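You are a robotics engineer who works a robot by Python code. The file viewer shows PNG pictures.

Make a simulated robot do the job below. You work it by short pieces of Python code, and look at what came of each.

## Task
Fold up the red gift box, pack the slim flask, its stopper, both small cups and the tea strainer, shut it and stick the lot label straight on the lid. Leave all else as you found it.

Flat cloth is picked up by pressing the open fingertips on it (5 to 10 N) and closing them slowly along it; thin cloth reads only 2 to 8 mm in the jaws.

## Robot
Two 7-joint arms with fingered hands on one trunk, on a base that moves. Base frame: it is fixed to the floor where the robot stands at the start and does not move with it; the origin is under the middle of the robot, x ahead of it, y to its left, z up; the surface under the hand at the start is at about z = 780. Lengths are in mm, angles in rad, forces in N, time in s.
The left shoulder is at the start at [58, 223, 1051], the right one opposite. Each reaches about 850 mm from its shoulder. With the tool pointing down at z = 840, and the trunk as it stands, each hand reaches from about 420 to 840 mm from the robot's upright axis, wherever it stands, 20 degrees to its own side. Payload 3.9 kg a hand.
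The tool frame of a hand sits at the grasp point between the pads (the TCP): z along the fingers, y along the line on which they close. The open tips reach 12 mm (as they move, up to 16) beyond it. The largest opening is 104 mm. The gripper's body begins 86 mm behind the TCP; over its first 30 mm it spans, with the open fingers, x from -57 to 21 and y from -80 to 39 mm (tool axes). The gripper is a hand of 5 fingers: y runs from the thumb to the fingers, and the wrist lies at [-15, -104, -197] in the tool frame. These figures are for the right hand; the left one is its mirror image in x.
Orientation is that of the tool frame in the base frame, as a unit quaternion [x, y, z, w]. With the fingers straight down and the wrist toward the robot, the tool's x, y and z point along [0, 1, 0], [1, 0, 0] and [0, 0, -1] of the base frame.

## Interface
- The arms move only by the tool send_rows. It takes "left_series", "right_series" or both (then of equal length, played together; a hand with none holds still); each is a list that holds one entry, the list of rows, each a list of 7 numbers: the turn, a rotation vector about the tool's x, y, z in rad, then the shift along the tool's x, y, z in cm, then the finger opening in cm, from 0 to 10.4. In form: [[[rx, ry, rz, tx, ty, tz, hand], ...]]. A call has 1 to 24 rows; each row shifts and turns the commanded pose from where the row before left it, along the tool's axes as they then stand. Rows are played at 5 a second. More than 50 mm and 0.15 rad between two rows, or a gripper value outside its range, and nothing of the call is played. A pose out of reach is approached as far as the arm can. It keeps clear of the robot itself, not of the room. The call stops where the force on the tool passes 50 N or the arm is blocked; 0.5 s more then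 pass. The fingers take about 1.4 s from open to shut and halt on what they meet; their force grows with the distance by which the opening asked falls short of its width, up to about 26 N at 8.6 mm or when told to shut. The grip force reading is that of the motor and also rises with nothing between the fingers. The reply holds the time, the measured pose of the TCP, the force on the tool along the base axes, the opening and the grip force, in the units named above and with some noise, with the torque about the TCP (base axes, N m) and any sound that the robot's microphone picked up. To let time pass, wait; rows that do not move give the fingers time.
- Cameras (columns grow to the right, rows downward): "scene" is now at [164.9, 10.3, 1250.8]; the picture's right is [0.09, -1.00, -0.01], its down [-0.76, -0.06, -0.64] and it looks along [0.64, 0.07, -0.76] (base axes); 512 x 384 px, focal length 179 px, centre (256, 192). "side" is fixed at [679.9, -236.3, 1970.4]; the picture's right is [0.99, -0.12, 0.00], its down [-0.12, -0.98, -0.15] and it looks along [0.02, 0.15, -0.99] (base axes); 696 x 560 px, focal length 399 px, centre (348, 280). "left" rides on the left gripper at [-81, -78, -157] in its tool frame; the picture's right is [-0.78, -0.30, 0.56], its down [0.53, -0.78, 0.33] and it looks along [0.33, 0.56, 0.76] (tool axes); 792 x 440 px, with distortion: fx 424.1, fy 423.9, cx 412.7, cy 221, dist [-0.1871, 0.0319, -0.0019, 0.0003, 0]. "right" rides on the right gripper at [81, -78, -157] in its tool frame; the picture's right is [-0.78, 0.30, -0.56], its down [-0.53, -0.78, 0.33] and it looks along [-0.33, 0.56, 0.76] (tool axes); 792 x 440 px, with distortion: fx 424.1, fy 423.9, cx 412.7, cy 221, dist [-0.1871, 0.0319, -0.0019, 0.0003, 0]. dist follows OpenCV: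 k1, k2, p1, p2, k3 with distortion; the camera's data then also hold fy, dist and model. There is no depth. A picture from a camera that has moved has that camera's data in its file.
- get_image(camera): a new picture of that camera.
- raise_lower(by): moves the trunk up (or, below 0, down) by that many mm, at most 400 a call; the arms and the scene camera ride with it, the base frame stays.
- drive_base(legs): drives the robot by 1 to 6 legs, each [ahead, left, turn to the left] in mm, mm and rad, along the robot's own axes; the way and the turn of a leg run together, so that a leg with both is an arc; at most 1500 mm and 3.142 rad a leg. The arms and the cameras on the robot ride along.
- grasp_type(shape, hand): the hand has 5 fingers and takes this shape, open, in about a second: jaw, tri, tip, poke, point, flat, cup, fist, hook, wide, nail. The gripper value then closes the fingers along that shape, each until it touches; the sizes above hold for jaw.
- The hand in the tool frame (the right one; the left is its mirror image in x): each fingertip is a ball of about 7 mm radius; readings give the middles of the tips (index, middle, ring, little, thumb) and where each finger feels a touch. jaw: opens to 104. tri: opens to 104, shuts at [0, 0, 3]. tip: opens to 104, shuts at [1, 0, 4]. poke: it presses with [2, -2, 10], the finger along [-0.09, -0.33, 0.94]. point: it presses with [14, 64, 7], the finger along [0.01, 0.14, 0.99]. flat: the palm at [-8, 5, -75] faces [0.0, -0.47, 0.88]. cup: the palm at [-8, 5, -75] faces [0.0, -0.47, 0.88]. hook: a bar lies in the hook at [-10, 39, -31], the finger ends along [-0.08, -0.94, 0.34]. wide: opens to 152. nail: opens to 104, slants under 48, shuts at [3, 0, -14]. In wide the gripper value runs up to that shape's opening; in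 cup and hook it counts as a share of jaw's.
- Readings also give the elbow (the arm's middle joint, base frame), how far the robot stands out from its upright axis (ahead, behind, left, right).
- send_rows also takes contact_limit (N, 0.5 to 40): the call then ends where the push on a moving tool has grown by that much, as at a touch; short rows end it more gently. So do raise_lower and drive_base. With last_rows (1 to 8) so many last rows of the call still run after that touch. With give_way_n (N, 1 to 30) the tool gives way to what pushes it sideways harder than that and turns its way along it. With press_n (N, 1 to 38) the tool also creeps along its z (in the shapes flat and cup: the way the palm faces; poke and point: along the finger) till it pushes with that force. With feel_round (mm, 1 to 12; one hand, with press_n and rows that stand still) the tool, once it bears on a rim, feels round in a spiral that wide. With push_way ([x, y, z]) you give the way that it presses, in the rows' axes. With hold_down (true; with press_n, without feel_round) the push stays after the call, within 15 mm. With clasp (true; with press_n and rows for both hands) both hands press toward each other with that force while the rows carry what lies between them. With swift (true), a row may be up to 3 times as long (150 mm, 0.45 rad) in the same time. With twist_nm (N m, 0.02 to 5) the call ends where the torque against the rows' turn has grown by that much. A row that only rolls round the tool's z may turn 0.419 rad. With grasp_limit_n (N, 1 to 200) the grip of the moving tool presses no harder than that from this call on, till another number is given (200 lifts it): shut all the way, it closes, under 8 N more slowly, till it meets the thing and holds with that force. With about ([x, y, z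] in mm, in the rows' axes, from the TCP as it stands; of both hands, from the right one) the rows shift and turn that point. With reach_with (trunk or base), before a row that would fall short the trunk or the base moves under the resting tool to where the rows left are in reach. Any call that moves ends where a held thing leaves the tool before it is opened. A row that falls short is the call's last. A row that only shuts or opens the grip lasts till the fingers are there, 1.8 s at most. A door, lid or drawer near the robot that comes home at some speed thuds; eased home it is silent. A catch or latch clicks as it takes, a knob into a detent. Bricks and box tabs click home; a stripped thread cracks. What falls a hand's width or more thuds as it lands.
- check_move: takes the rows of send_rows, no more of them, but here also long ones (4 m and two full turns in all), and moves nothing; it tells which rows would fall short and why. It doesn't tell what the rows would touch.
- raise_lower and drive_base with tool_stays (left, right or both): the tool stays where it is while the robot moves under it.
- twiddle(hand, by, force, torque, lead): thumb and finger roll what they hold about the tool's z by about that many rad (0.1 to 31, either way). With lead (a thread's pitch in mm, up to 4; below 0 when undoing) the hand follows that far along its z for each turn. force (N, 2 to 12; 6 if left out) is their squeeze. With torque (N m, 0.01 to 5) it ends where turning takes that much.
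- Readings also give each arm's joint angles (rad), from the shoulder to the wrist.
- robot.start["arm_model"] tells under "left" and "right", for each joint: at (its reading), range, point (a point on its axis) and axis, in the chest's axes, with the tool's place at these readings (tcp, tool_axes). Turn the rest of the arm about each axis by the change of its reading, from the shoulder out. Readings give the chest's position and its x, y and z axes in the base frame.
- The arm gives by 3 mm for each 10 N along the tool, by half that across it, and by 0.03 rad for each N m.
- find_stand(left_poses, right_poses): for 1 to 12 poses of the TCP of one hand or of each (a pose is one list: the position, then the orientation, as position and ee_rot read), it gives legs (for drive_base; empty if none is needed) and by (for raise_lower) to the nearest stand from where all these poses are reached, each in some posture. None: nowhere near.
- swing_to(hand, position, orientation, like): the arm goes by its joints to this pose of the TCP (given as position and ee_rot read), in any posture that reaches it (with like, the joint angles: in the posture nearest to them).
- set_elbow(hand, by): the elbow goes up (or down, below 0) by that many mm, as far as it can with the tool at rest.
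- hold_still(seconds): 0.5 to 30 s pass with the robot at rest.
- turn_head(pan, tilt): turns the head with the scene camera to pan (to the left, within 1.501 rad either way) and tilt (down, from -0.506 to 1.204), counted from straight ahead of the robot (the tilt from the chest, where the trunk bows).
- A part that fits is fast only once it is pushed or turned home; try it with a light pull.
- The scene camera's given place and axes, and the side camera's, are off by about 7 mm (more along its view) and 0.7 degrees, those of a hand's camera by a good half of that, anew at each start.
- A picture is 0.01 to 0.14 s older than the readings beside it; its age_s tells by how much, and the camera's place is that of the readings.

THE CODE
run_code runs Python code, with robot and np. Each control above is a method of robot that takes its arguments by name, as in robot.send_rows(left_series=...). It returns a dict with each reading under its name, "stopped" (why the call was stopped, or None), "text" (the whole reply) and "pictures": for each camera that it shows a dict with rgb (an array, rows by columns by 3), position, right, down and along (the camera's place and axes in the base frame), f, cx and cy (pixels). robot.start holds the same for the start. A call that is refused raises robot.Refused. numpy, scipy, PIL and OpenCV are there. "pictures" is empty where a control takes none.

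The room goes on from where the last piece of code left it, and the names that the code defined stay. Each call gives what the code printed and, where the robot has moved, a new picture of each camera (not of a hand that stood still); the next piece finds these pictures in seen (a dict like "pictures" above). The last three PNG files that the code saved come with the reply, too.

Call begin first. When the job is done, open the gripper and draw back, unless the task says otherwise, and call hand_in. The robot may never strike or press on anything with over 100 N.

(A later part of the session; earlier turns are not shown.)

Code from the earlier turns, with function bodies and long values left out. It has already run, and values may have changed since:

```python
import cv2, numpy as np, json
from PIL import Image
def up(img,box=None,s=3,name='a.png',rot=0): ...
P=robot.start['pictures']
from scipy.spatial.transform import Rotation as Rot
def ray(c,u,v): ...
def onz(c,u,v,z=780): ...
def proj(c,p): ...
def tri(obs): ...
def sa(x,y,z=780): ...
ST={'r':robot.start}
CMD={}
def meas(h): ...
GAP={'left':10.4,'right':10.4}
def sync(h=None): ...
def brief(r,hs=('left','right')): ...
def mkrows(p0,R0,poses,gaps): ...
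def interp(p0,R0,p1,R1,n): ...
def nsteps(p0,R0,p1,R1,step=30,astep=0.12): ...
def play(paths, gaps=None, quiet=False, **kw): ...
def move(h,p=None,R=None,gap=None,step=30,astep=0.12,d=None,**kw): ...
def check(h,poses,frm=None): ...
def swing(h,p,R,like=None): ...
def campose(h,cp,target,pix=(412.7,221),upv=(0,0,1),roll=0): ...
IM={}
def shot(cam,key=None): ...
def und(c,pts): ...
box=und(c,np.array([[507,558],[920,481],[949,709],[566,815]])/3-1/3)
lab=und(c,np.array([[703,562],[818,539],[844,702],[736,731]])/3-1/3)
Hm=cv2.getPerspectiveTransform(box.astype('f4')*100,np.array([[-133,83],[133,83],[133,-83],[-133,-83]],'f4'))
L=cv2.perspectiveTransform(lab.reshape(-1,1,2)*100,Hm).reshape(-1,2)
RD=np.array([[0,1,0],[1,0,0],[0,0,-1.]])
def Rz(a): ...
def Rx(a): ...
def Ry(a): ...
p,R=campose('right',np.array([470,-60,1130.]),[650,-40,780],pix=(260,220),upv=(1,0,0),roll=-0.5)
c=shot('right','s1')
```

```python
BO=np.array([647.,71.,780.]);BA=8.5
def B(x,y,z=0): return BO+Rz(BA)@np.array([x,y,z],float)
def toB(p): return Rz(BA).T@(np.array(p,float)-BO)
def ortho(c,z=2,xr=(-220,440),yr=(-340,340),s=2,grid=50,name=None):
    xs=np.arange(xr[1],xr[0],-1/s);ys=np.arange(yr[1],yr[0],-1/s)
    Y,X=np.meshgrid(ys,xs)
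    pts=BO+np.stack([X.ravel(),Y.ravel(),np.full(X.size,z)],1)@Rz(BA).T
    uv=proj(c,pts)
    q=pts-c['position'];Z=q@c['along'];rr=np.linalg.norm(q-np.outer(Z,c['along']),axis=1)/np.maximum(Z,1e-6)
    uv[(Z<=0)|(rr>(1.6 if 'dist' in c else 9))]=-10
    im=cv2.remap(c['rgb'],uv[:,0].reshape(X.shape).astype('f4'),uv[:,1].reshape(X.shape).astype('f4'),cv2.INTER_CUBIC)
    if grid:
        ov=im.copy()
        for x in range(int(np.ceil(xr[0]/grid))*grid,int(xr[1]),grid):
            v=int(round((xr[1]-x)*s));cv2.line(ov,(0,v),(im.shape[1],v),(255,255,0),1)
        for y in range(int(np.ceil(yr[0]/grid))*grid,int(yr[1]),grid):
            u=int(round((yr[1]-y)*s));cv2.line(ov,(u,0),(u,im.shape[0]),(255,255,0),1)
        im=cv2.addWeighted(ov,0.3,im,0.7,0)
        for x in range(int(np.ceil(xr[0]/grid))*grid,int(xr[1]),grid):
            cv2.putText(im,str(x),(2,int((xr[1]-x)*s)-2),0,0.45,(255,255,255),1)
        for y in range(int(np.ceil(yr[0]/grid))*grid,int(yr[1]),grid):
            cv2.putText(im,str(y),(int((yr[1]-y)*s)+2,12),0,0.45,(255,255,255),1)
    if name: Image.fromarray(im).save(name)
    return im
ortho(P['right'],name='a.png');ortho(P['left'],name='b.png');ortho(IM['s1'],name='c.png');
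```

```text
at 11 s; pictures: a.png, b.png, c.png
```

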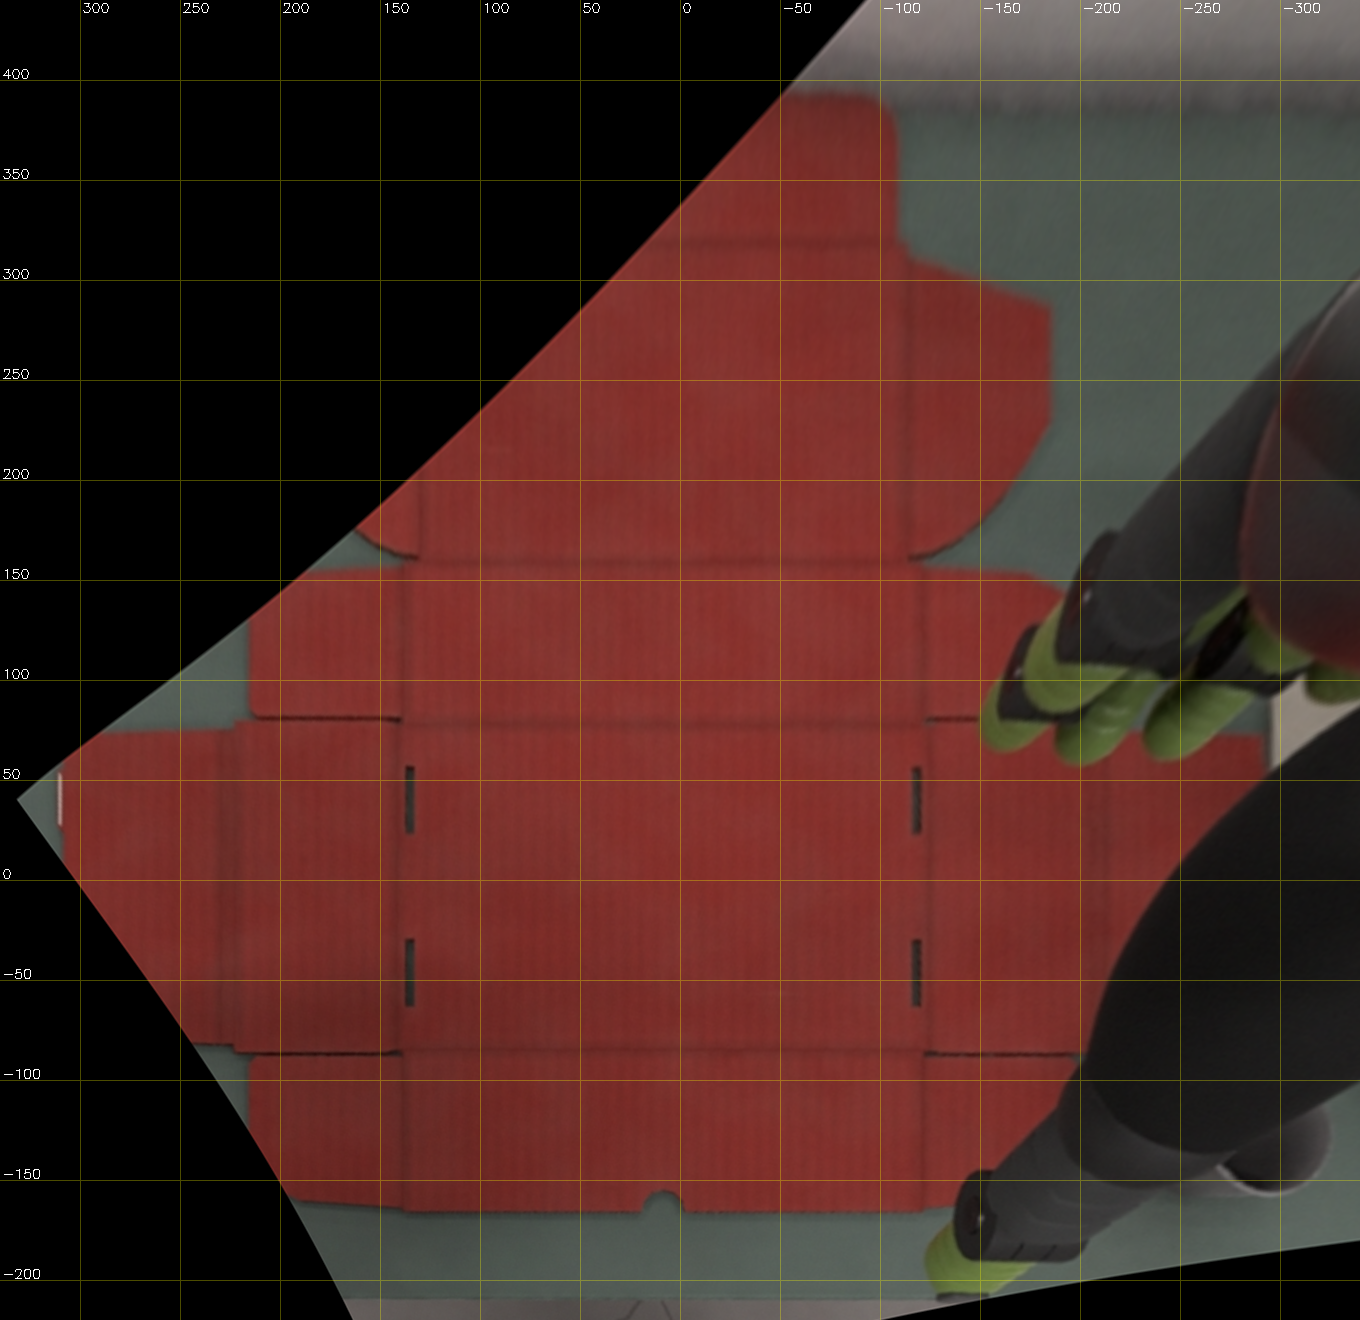

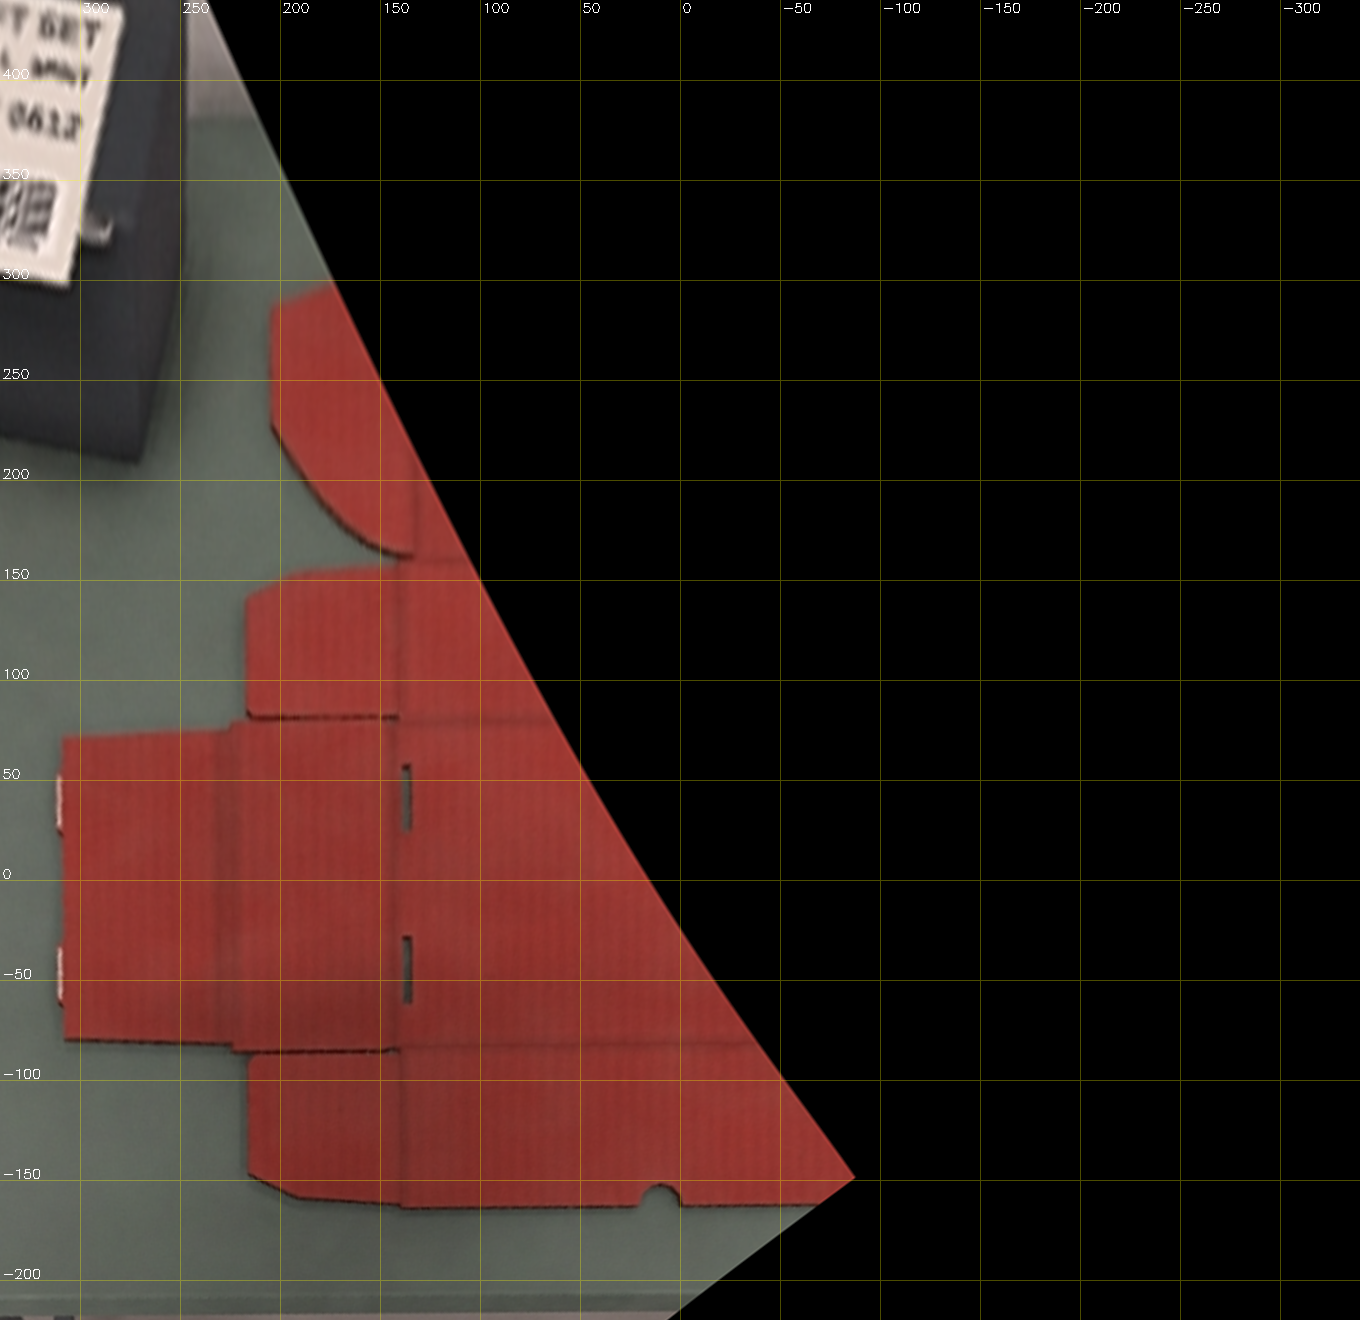

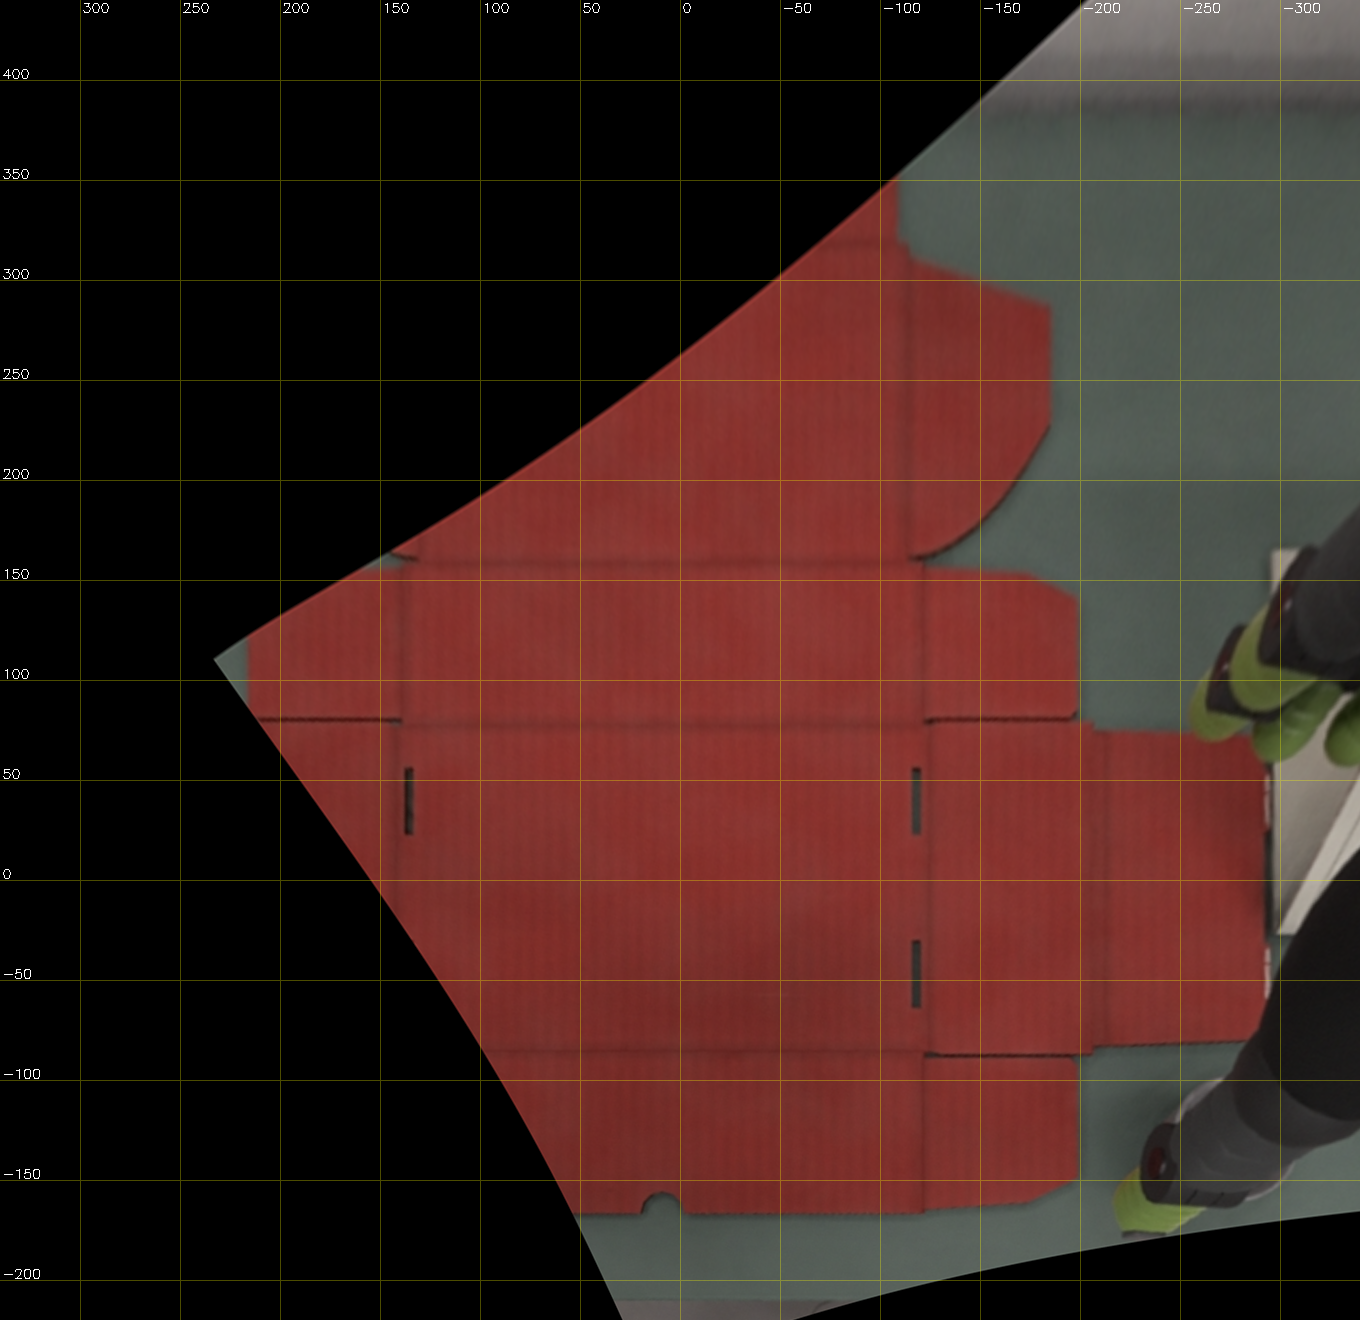

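```python
import time
BO=B(-2.5,9.2); BA=8.55
print(BO)
def base(legs,**kw):
    r=robot.drive_base(legs=legs,**kw);ST['r']=r;sync();brief(r);print(r['robot x, y, heading'],r['stands out']);return r
def trunk(by,**kw):
    r=robot.raise_lower(by=by,**kw);ST['r']=r;sync();brief(r);print(r['trunk travel left (down, up)'],r['chest position'],r['chest axes']);return r
def goto(x,y,a=None,**kw):
    X,Y,A=ST['r']['robot x, y, heading'];a=np.radians(BA) if a is None else a
    if abs(a-A)>0.03:
        base([[0,0,a-A]],**kw);X,Y,A=ST['r']['robot x, y, heading']
    d=Rz(np.degrees(A)).T@np.array([x-X,y-Y,0])
    return base([[float(d[0]),float(d[1]),0]],**kw)
move('right',[400,-250,1020],RD)
trunk(80)
t=B(-600,20);print(t)
goto(t[0],t[1])
r=robot.turn_head(pan=0,tilt=0.65);ST['r']=r
```

```text
[643.17  79.73 780.  ]
t=13.5 stopped=None
 right: p=[ 400.4 -251.6 1021.7] F=[-0.2  0.2 -0.1] gap=103.6 g=0.1
  | right joints allow a turn about the tool's z of: [4.887, -0.698]
t=15.1 stopped=None
 left: p=[ 345.   352.5 1100. ] F=[-0.3 -0.4 -0.3] gap=103.6 g=0.0
 right: p=[ 398.8 -250.9 1100.8] F=[ 0.  -0.1  0.1] gap=103.6 g=0.0
[-255.0, 136.0] [-9.4, 0.8, 1139.6] [[0.9976, 0.0, -0.069], [0.0, 1.0, -0.0005], [0.069, 0.0005, 0.9976]]
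[ 46.86  10.3  780.  ]
t=16.2 stopped=None
 left: p=[ 286.6  402.  1102. ] F=[-0.7  0.7  0. ] gap=103.6 g=0.0
 right: p=[ 431.6 -188.2 1101.6] F=[1.  0.7 0.7] gap=103.6 g=0.0
[1.1, -0.9, 0.153] [475.0, 392.0, 620.0, 579.0]
t=17.7 stopped=None
 left: p=[ 334.3  412.5 1101.4] F=[0.2 0.6 0.9] gap=103.6 g=0.0
 right: p=[ 478.5 -178.1 1101.9] F=[ 0.  -0.3  0.4] gap=103.6 g=0.1
[48.3, 14.9, 0.148] [476.0, 391.0, 620.0, 579.0]
at 19 s; pictures: scene, right, left, side
```

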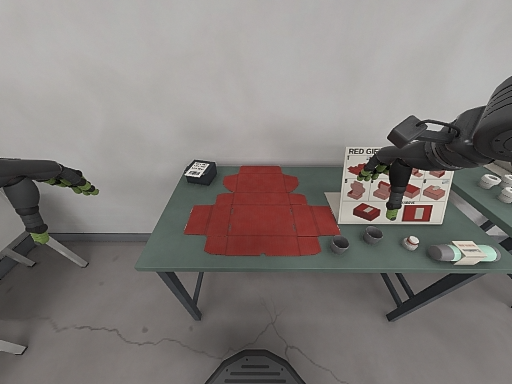

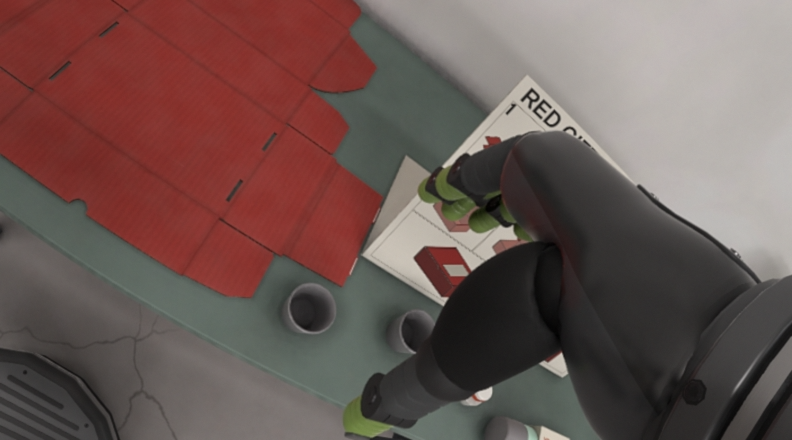

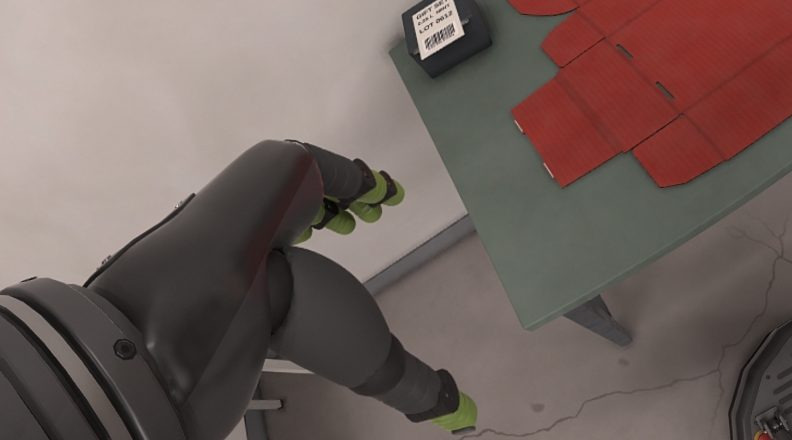

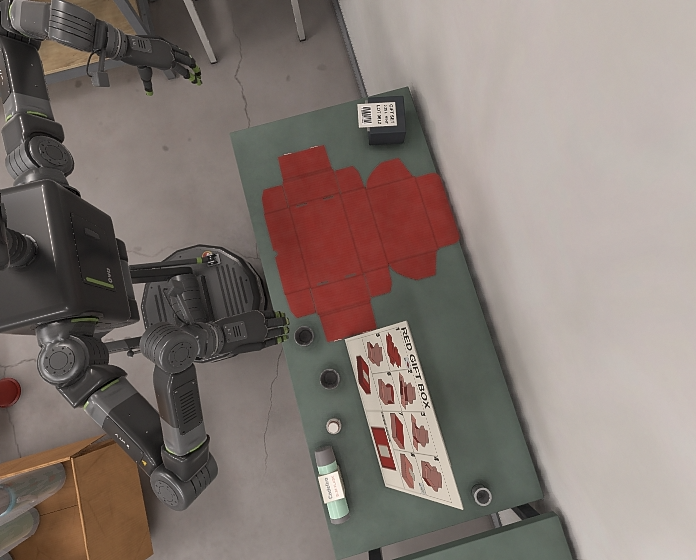

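```python
def RB(yaw=0,pitch=0,roll=0):
    # tool down, wrist toward robot, in the box frame; pitch>0 lifts the fingers forward; roll about box x (before yaw)
    return Rz(BA+yaw)@Rx(roll)@Ry(-pitch)@RD
def shape(h,s):
    r=robot.grasp_type(shape=s,hand=h);ST['r']=r;GAP[h]=15.2 if s=='wide' else 10.4;return r
def grip(h,g,n=1,**kw):
    return play({h:[CMD[h]]*n},{h:g},**kw)
move('left',B(-100,150,200),RB(-30))
pl,Rl=CMD['left']
tgt=pl+Rl@np.array([0,0,-50.])
cp=tgt+Rl@np.array([-270,-60,-30.])
p,R=campose('right',cp,tgt,pix=(230,200))
print(toB(p),R,check('right',[(p,R)]))
```

```text
t=21.9 stopped=None
 left: p=[522.8 213.  980.7] F=[ 0.3  0.  -0.6] gap=103.6 g=0.0
  | left joints allow a turn about the tool's z of: [1.396, -0.873]
[-120.43   20.34  217.26] [[-0.65  0.7   0.3 ]
 [ 0.54  0.14  0.83]
 [ 0.54  0.7  -0.47]] every row is in reach
right fingertips at the last pose, as now bent (base frame): [[559.0, 96.0, 1040.0], [571.0, 88.0, 1031.0], [580.0, 76.0, 1024.0], [583.0, 51.0, 1024.0], [481.0, 75.0, 955.0]]
at 22 s; pictures: scene, left, side
```

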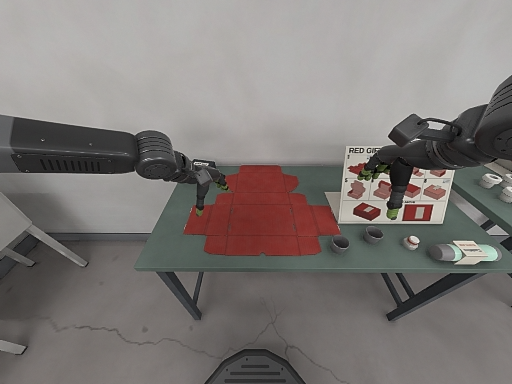

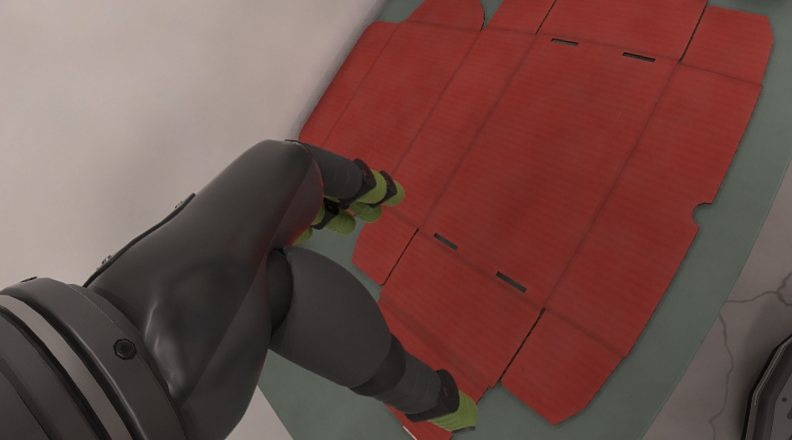

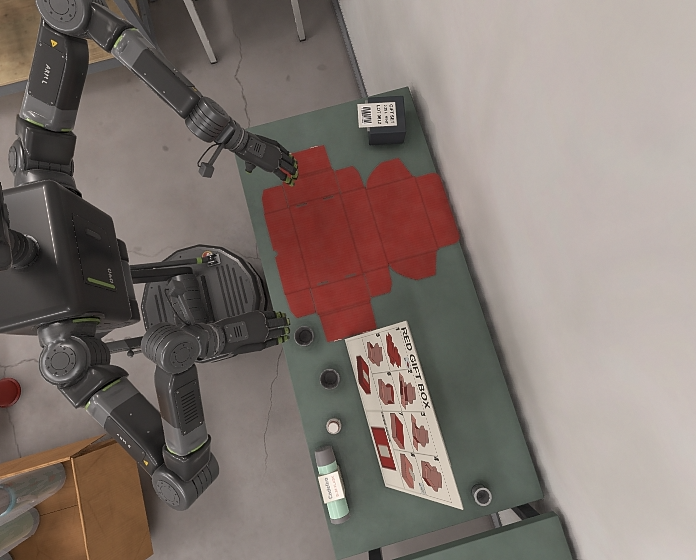

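```python
move('left',B(-100,150,200),RB(0))
pl,Rl=CMD['left']
tgt=pl+Rl@np.array([0,0,-50.])
cp=tgt+Rl@np.array([-320,-40,-10.])
p,R=campose('right',cp,tgt,pix=(230,200))
print(toB(p),check('right',[(p,R)]))
move('right',p,R)
TIPS={};tiles=[]
def tile(lbl):
    c=shot('right'); pl,Rl=meas('left')
    # rectify onto tool plane x=0
    ys=np.arange(-130,130,0.5);zs=np.arange(-170,30,0.5);Y,Z=np.meshgrid(ys,zs)
    pts=pl+np.stack([0*Y.ravel(),Y.ravel(),Z.ravel()],1)@Rl.T
    uv=proj(c,pts);im=cv2.remap(c['rgb'],uv[:,0].reshape(Y.shape).astype('f4'),uv[:,1].reshape(Y.shape).astype('f4'),cv2.INTER_CUBIC)
    ov=im.copy()
    for y in range(-100,130,50): cv2.line(ov,((y+130)*2,0),((y+130)*2,400),(255,255,0),1)
    for z in range(-150,30,50): cv2.line(ov,(0,(z+170)*2),(520,(z+170)*2),(255,255,0),1)
    im=cv2.addWeighted(ov,.35,im,.65,0);cv2.putText(im,lbl,(5,20),0,.7,(0,0,255),2);tiles.append(im)
for s,gs in [('jaw',[10.4,5,0]),('nail',[4.5,2,0]),('poke',[10.4]),('point',[10.4]),('flat',[10.4])]:
    shape('left',s)
    for g in gs:
        r=grip('left',g,2,quiet=True);TIPS[(s,g)]=np.array(r['left_fingertips']);print(s,g,r['left_finger_gap'],r['left_fingertips']);tile(f'{s} {g}')
Image.fromarray(np.vstack([np.hstack(tiles[i:i+3]) for i in (0,3,6)])).save('a.png')
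```

```text
t=23.2 stopped=None
 left: p=[522.2 213.4 982.1] F=[ 0.5 -0.2  0.2] gap=103.6 g=0.1
  | left joints allow a turn about the tool's z of: [1.92, -0.349]
[-46.69  -8.77 210.31] right hand would fall short: row 1 (row 1: joint 7 at its end (1 is at the shoulder); short by 91.0 mm and 0.471 rad; another posture of the arm reaches the last pose; with reach_with the robot looks for a place from which the rows are in reach)
right fingertips at the last pose, as now bent (base frame): [[621.0, 94.0, 1036.0], [635.0, 95.0, 1027.0], [651.0, 91.0, 1019.0], [667.0, 73.0, 1017.0], [569.0, 39.0, 946.0]]
t=26.6 stopped=None
 right: p=[ 560.3  -10.  1025. ] F=[-0.3  0.1 -0.8] gap=103.6 g=0.1
  | right hand out of reach, approached as far as the arm can: row 10 (row 10: joint 7 at its end (1 is at the shoulder); short by 23.0 mm and 0.122 rad)
  | right joints allow a turn about the tool's z of: [6.283, 0.0]
jaw 10.4 103.6 [[-5.7, 57.8, 2.9], [11.5, 59.6, 3.2], [28.3, 59.2, 0.0], [43.3, 56.7, -19.4], [0.2, -58.6, 2.5]]
jaw 5 50.0 [[-5.8, 31.9, 4.5], [10.9, 32.0, 3.8], [27.2, 33.0, 0.1], [43.5, 34.6, -11.7], [0.7, -33.1, 2.6]]
jaw 0 0.0 [[-7.7, 2.5, 4.0], [11.9, 1.3, 3.3], [26.9, 2.9, 0.9], [42.5, 5.0, -11.6], [-0.4, -2.4, 1.0]]
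nail 4.5 44.7 [[-1.1, 28.8, -14.3], [9.3, -4.0, -46.9], [25.2, -7.0, -55.2], [35.6, -7.6, -60.9], [-0.8, -30.1, -14.8]]
nail 2 19.8 [[-2.8, 16.6, -14.3], [9.3, -4.0, -46.9], [25.2, -7.0, -55.2], [36.5, -7.5, -60.9], [-1.8, -18.0, -15.5]]
nail 0 0.0 [[-5.4, 3.5, -14.0], [9.5, -3.8, -50.0], [24.7, -7.1, -57.6], [36.6, -8.0, -63.7], [-1.9, -6.1, -14.9]]
poke 10.4 0.0 [[-1.7, 0.3, 2.5], [9.1, -4.8, -46.9], [25.5, -7.9, -55.5], [37.8, -8.5, -61.4], [-6.6, -3.2, -40.6]]
point 10.4 0.0 [[-13.1, 59.3, 2.7], [9.6, -7.4, -57.4], [23.9, -8.6, -62.1], [37.1, -9.5, -66.7], [-17.6, 30.7, -27.2]]
flat 10.4 0.0 [[-10.8, 93.1, -21.1], [10.9, 106.2, -19.3], [32.7, 98.2, -24.0], [54.8, 74.8, -36.2], [-40.8, 55.6, -47.1]]
at 45 s; pictures: scene, right, left, side, a.png
```

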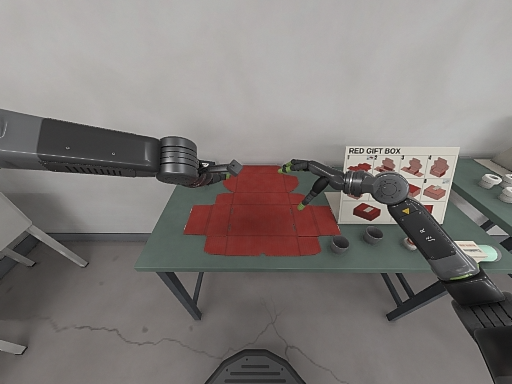

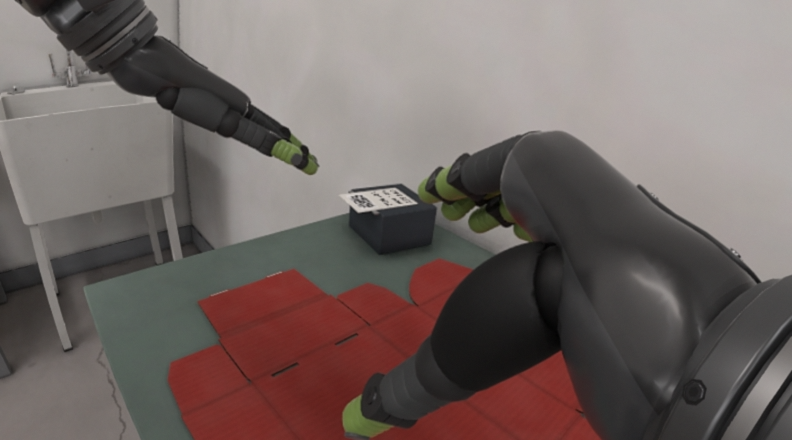

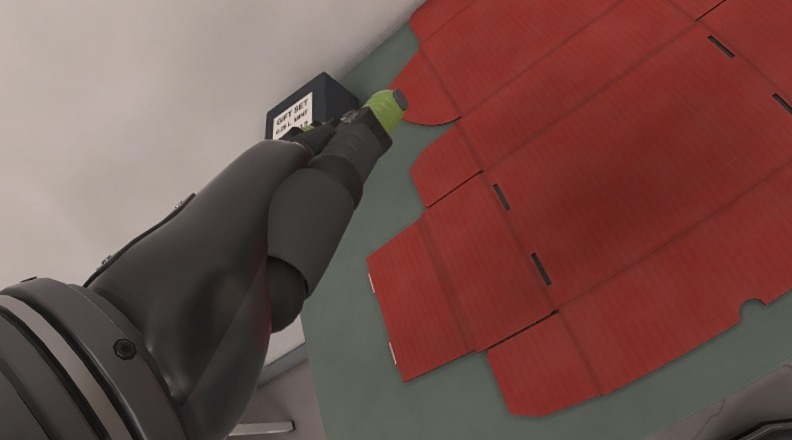

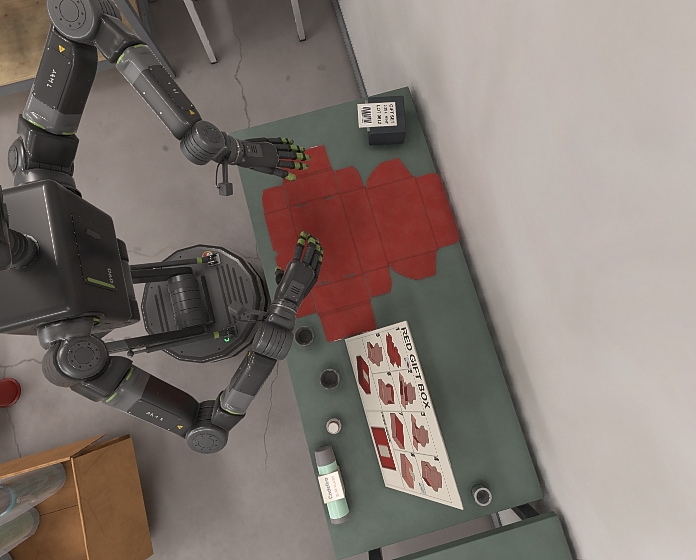

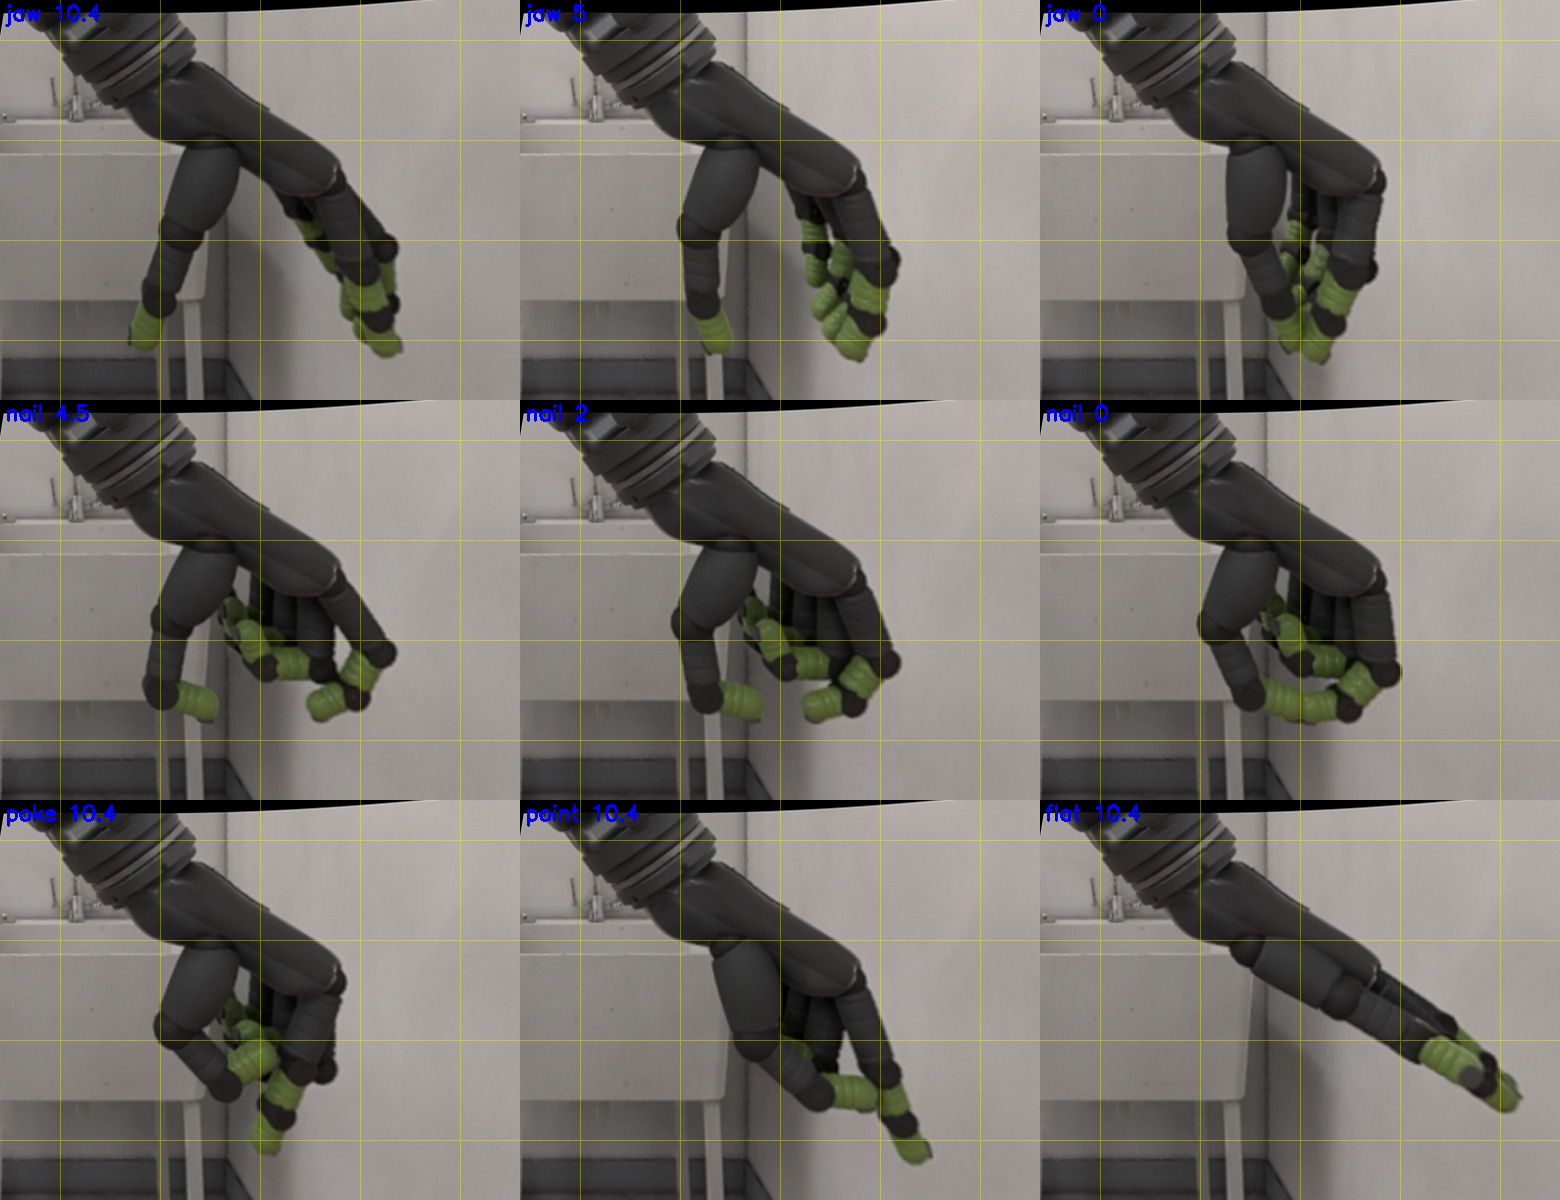

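```python
from scipy.optimize import least_squares
AM=robot.start['arm_model']
def chest():
    r=ST['r'];A=np.array(r['chest axes']).T;return np.array(r['chest position']),Rot.from_matrix(A).as_matrix()
def rodr(a,t):
    K=np.array([[0,-a[2],a[1]],[a[2],0,-a[0]],[-a[1],a[0],0]]);return np.eye(3)+np.sin(t)*K+(1-np.cos(t))*K@K
AMN={h:dict(at=np.array(m['at']),pt=np.array(m['point']),ax=np.array(m['axis'])/np.linalg.norm(m['axis'],axis=1)[:,None],tcp=np.array(m['tcp']),TA=Rot.from_matrix(np.array(m['tool_axes']).T).as_matrix(),rg=np.array(m['range'])) for h,m in AM.items()}
def fk(h,q,ch=None):
    m=AMN[h];t,R=ch or chest();pts=[]
    for i in range(7):
        pts.append(R@m['pt'][i]+t)
        Ri=rodr(m['ax'][i],q[i]-m['at'][i]);t=R@(m['pt'][i]-Ri@m['pt'][i])+t;R=R@Ri
    return R@m['tcp']+t,R@m['TA'],np.array(pts)
def Q(h): return np.array(ST['r'][h+'_joint angles'])
for h in ['left','right']:
    p_,R_,pts=fk(h,Q(h));print(h,Q(h),p_-meas(h)[0],Rot.from_matrix(R_.T@meas(h)[1]).magnitude(),pts[3],ST['r'][h+'_elbow'])
def ik(h,p,R,q0,w=0.5,ch=None):
    m=AMN[h];ch=ch or chest()
    def f(q):
        a,b,_=fk(h,q,ch);return np.r_[(a-p),200*Rot.from_matrix(b.T@R).as_rotvec(),w*(q-q0)]
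    s=least_squares(f,np.clip(q0,m['rg'][:,0]+.06,m['rg'][:,1]-.06),bounds=(m['rg'][:,0]+.05,m['rg'][:,1]-.05),max_nfev=60)
    return s.x,np.linalg.norm(s.fun[:6])
for h,sg in [('left',1),('right',-1)]:
  for yaw in [30,0,-45,-90,-120]:
    out=[]
    for q0 in ([0.6,1.0,-0.3,1.7,1.6,-1,0.7],[0.6,1.0,-0.3,1.7,-1.6,1,-2.2]):
        q,e=ik(h,B(0,sg*100,40),RB(sg*yaw),np.array(q0));out.append(f'{q} e={e:.1f} el={toB(fk(h,q)[2][3]).round()}')
    print(h,sg*yaw,*out)
```

```text
left [-0.87  2.55  0.94  1.99  1.26 -1.    1.49] [-1.81 -1.21 -0.49] 0.0026494990058392566 [ 246.98  436.79 1292.25] [246.9, 439.5, 1293.2]
right [ 0.77  0.76 -0.48  1.89 -1.58  0.84 -3.  ] [-1.18 -2.22  0.85] 0.003857421603381824 [ 310.05 -398.94  960.81] [308.7, -397.6, 964.5]
left 30 [ 1.09  0.2  -1.08  1.33  0.31 -1.64  1.37] e=0.0 el=[-290.  292.  196.] [ 1.11  0.21 -1.12  1.33 -2.8   1.63 -1.75] e=0.0 el=[-288.  294.  202.]
left 0 [ 1.03  0.33 -1.    1.45  0.45 -1.36  0.87] e=0.0 el=[-308.  333.  184.] [ 1.05  0.34 -1.04  1.45 -2.67  1.35 -2.24] e=0.0 el=[-306.  337.  191.]
left -45 [ 1.06  0.41 -0.95  1.3   1.04 -1.1  -0.13] e=0.0 el=[-309.  358.  199.] [ 1.68  0.46 -2.05  1.35 -1.57  0.49 -2.95] e=8.2 el=[-271.  372.  361.]
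left -90 [ 1.19  0.2  -0.81  0.76  1.41 -1.43 -1.25] e=0.0 el=[-274.  294.  229.] [ 1.73  0.27 -2.52  0.93 -2.81 -0.83 -1.96] e=52.6 el=[-253.  319.  369.]
left -120 [ 1.42 -0.04 -0.95  0.13  1.52 -1.63 -1.97] e=13.2 el=[-251.  212.  297.] [ 1.41  0.04 -2.52  0.08 -2.81 -1.59 -2.15] e=81.7 el=[-256.  245.  267.]
right -30 [ 1.06  0.3  -1.04  1.4   0.32 -1.63  1.33] e=0.0 el=[-299. -283.  190.] [ 1.08  0.31 -1.07  1.4  -2.79  1.63 -1.79] e=0.0 el=[-296. -286.  196.]
right 0 [ 1.    0.42 -0.96  1.5   0.48 -1.35  0.82] e=0.0 el=[-319. -322.  182.] [ 1.02  0.43 -1.    1.49 -2.64  1.33 -2.29] e=0.0 el=[-316. -326.  188.]
right 45 [ 1.04  0.48 -0.91  1.32  1.08 -1.11 -0.2 ] e=0.0 el=[-319. -342.  197.] [ 1.73  0.54 -2.12  1.41 -1.57  0.44 -2.95] e=13.9 el=[-281. -357.  372.]
right 90 [ 1.18  0.27 -0.79  0.78  1.42 -1.46 -1.28] e=0.0 el=[-279. -279.  226.] [ 1.71  0.34 -2.52  0.9  -2.81 -0.9  -2.  ] e=57.9 el=[-258. -302.  361.]
right 120 [ 1.42  0.02 -0.96  0.13  1.52 -1.67 -2.02] e=10.8 el=[-248. -194.  296.] [ 1.41  0.11 -2.52  0.08 -2.81 -1.63 -2.19] e=83.5 el=[-256. -228.  266.]
at 45 s; pictures: none, as the robot has not moved
```

```python
def play(paths,gaps=None,quiet=False,**kw):
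    n=len(next(iter(paths.values()))); r=None
    for i in range(0,n,24):
        a={};G={}
        for h,ps in paths.items():
            g=(gaps or {}).get(h,None)
            g=[GAP[h]]*n if g is None else (list(g) if np.ndim(g) else [g]*n)
            a[h+'_series']=[mkrows(*CMD[h],ps[i:i+24],g[i:i+24])]
            G[h]=g[min(n,i+24)-1]
        r=robot.send_rows(**a,**kw); ST['r']=r; GAP.update(G)
        short='out of reach' in r['text']
        for h,ps in paths.items():
            CMD[h]=ps[min(n,i+24)-1]
            if r['stopped'] or short or kw.get('press_n') or kw.get('give_way_n'): sync(h)
        if r['stopped'] or short: r['bad']=True;break
    if not quiet or r.get('bad'): brief(r,list(paths))
    return r
def brief(r,hs=('left','right')):
    s=f"t={r['time_s']} stopped={r['stopped']}"
    for h in hs:
        s+=f"\n {h}: pB={toB(r[h+'_position']).round(1)} err={(Rz(BA).T@(np.array(r[h+'_position'])-CMD[h][0])).round(1)} FB={(Rz(BA).T@np.array(r[h+'_contact_force'])).round(1)} gap={r[h+'_finger_gap']} g={r[h+'_gripper_force']} q={np.array(r[h+'_joint angles']).round(1)}"
    known=('time_s','left_','right_','trunk travel','robot x','stands out','chest ','head pan')
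    for l in r['text'].split('\n'):
        if l.strip() and 'joints allow' not in l and (not l.startswith(known) or 'touch' in l or 'feel' in l): s+='\n  | '+l
    print(s)
sync()
shape('left','jaw')
move('right',d=Rz(BA)@[-120,-120,40])
QN=np.array([1.0,0.6,-1.0,1.6,0.5,-1.3,0.8])
for h,sg in [('right',-1),('left',1)]:
    p=B(-200,sg*200,260);R=RB(-sg*10,20)
    q,e=ik(h,p,R,QN);print(q,e)
    try: swing(h,p,R,q)
    except robot.Refused as ex: print('refused',ex)
```

```text
t=47.5 stopped=None
 right: pB=[-216.3 -196.5  284.5] err=[-1.  -0.1 -0.5] FB=[ 0.3 -0.8  0.1] gap=103.6 g=0.0 q=[ 0.4  0.7  0.4  2.2 -1.4  1.4 -3. ]
[ 2.05  1.32 -1.72  2.46  1.04 -1.13  1.11] 20.05608859163098
refused it found no way there; nothing moved
[ 1.15  0.98 -0.7   2.46  0.92 -1.61  0.99] 22.00941248654213
refused it found no way there; nothing moved
at 48 s; pictures: scene, right, left, side
```

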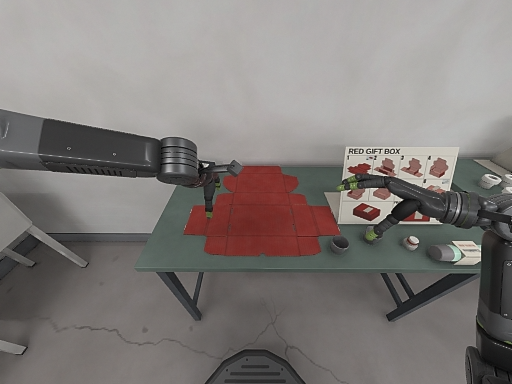

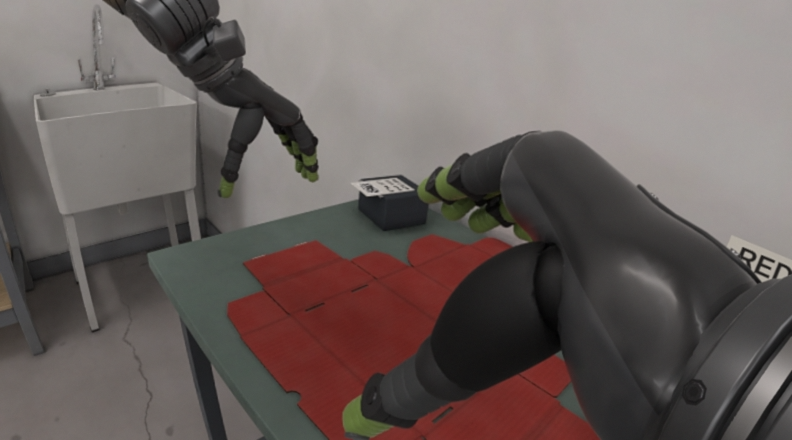

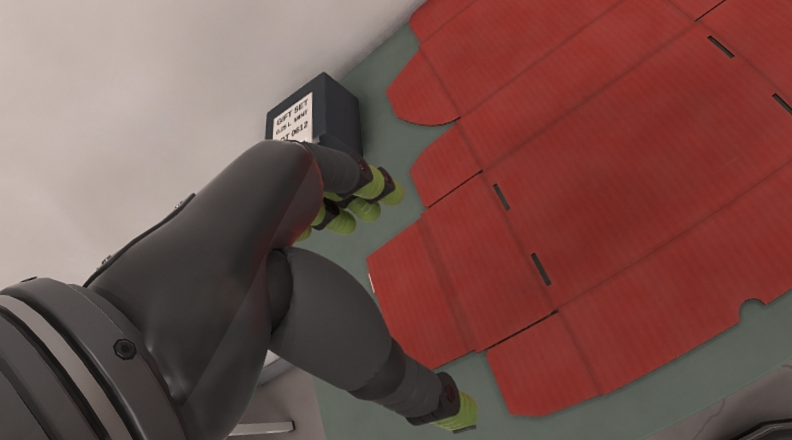

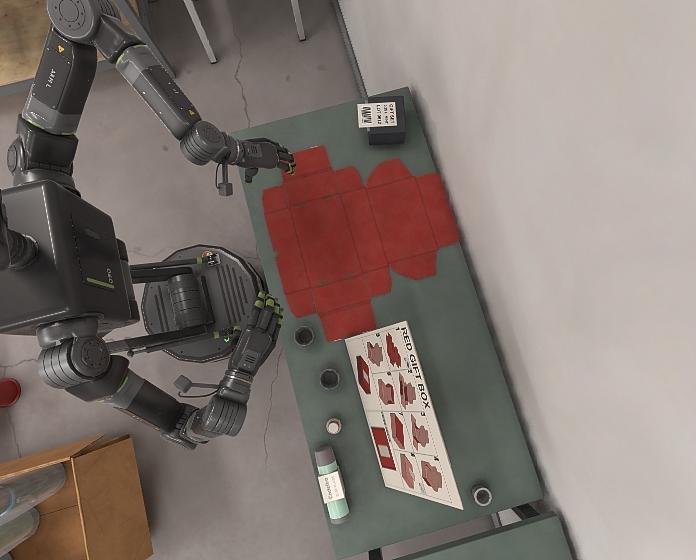

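```python
for h,sg in [('right',-1),('left',1)]:
    p=B(-150,sg*130,250);R=RB(-sg*45,10)
    q,e=ik(h,p,R,QN);print(q,e,toB(fk(h,q)[2][3]))
    if e<2:
        try: swing(h,p,R,q)
        except robot.Refused as ex: print('refused',ex)
```

```text
[ 1.11  0.88 -0.65  2.12  1.31 -1.36  0.25] 0.002078853345434573 [-374.47 -450.48  260.36]
t=55.2 stopped=None
 right: pB=[-150.4 -129.4  249.8] err=[-0.4  0.6 -0.2] FB=[ 0.3 -0.7 -0.3] gap=103.6 g=0.0 q=[ 1.1  0.9 -0.7  2.1  1.3 -1.4  0.2]
[ 1.16  0.78 -0.72  2.12  1.23 -1.38  0.33] 0.0016963798371877159 [-351.22  463.33  259.74]
t=60.7 stopped=None
 left: pB=[-150.2  130.   250. ] err=[-0.2  0.   0. ] FB=[ 0.2 -0.2 -0.1] gap=95.6 g=0.1 q=[ 1.2  0.8 -0.7  2.1  1.2 -1.4  0.3]
at 61 s; pictures: scene, right, left, side
```

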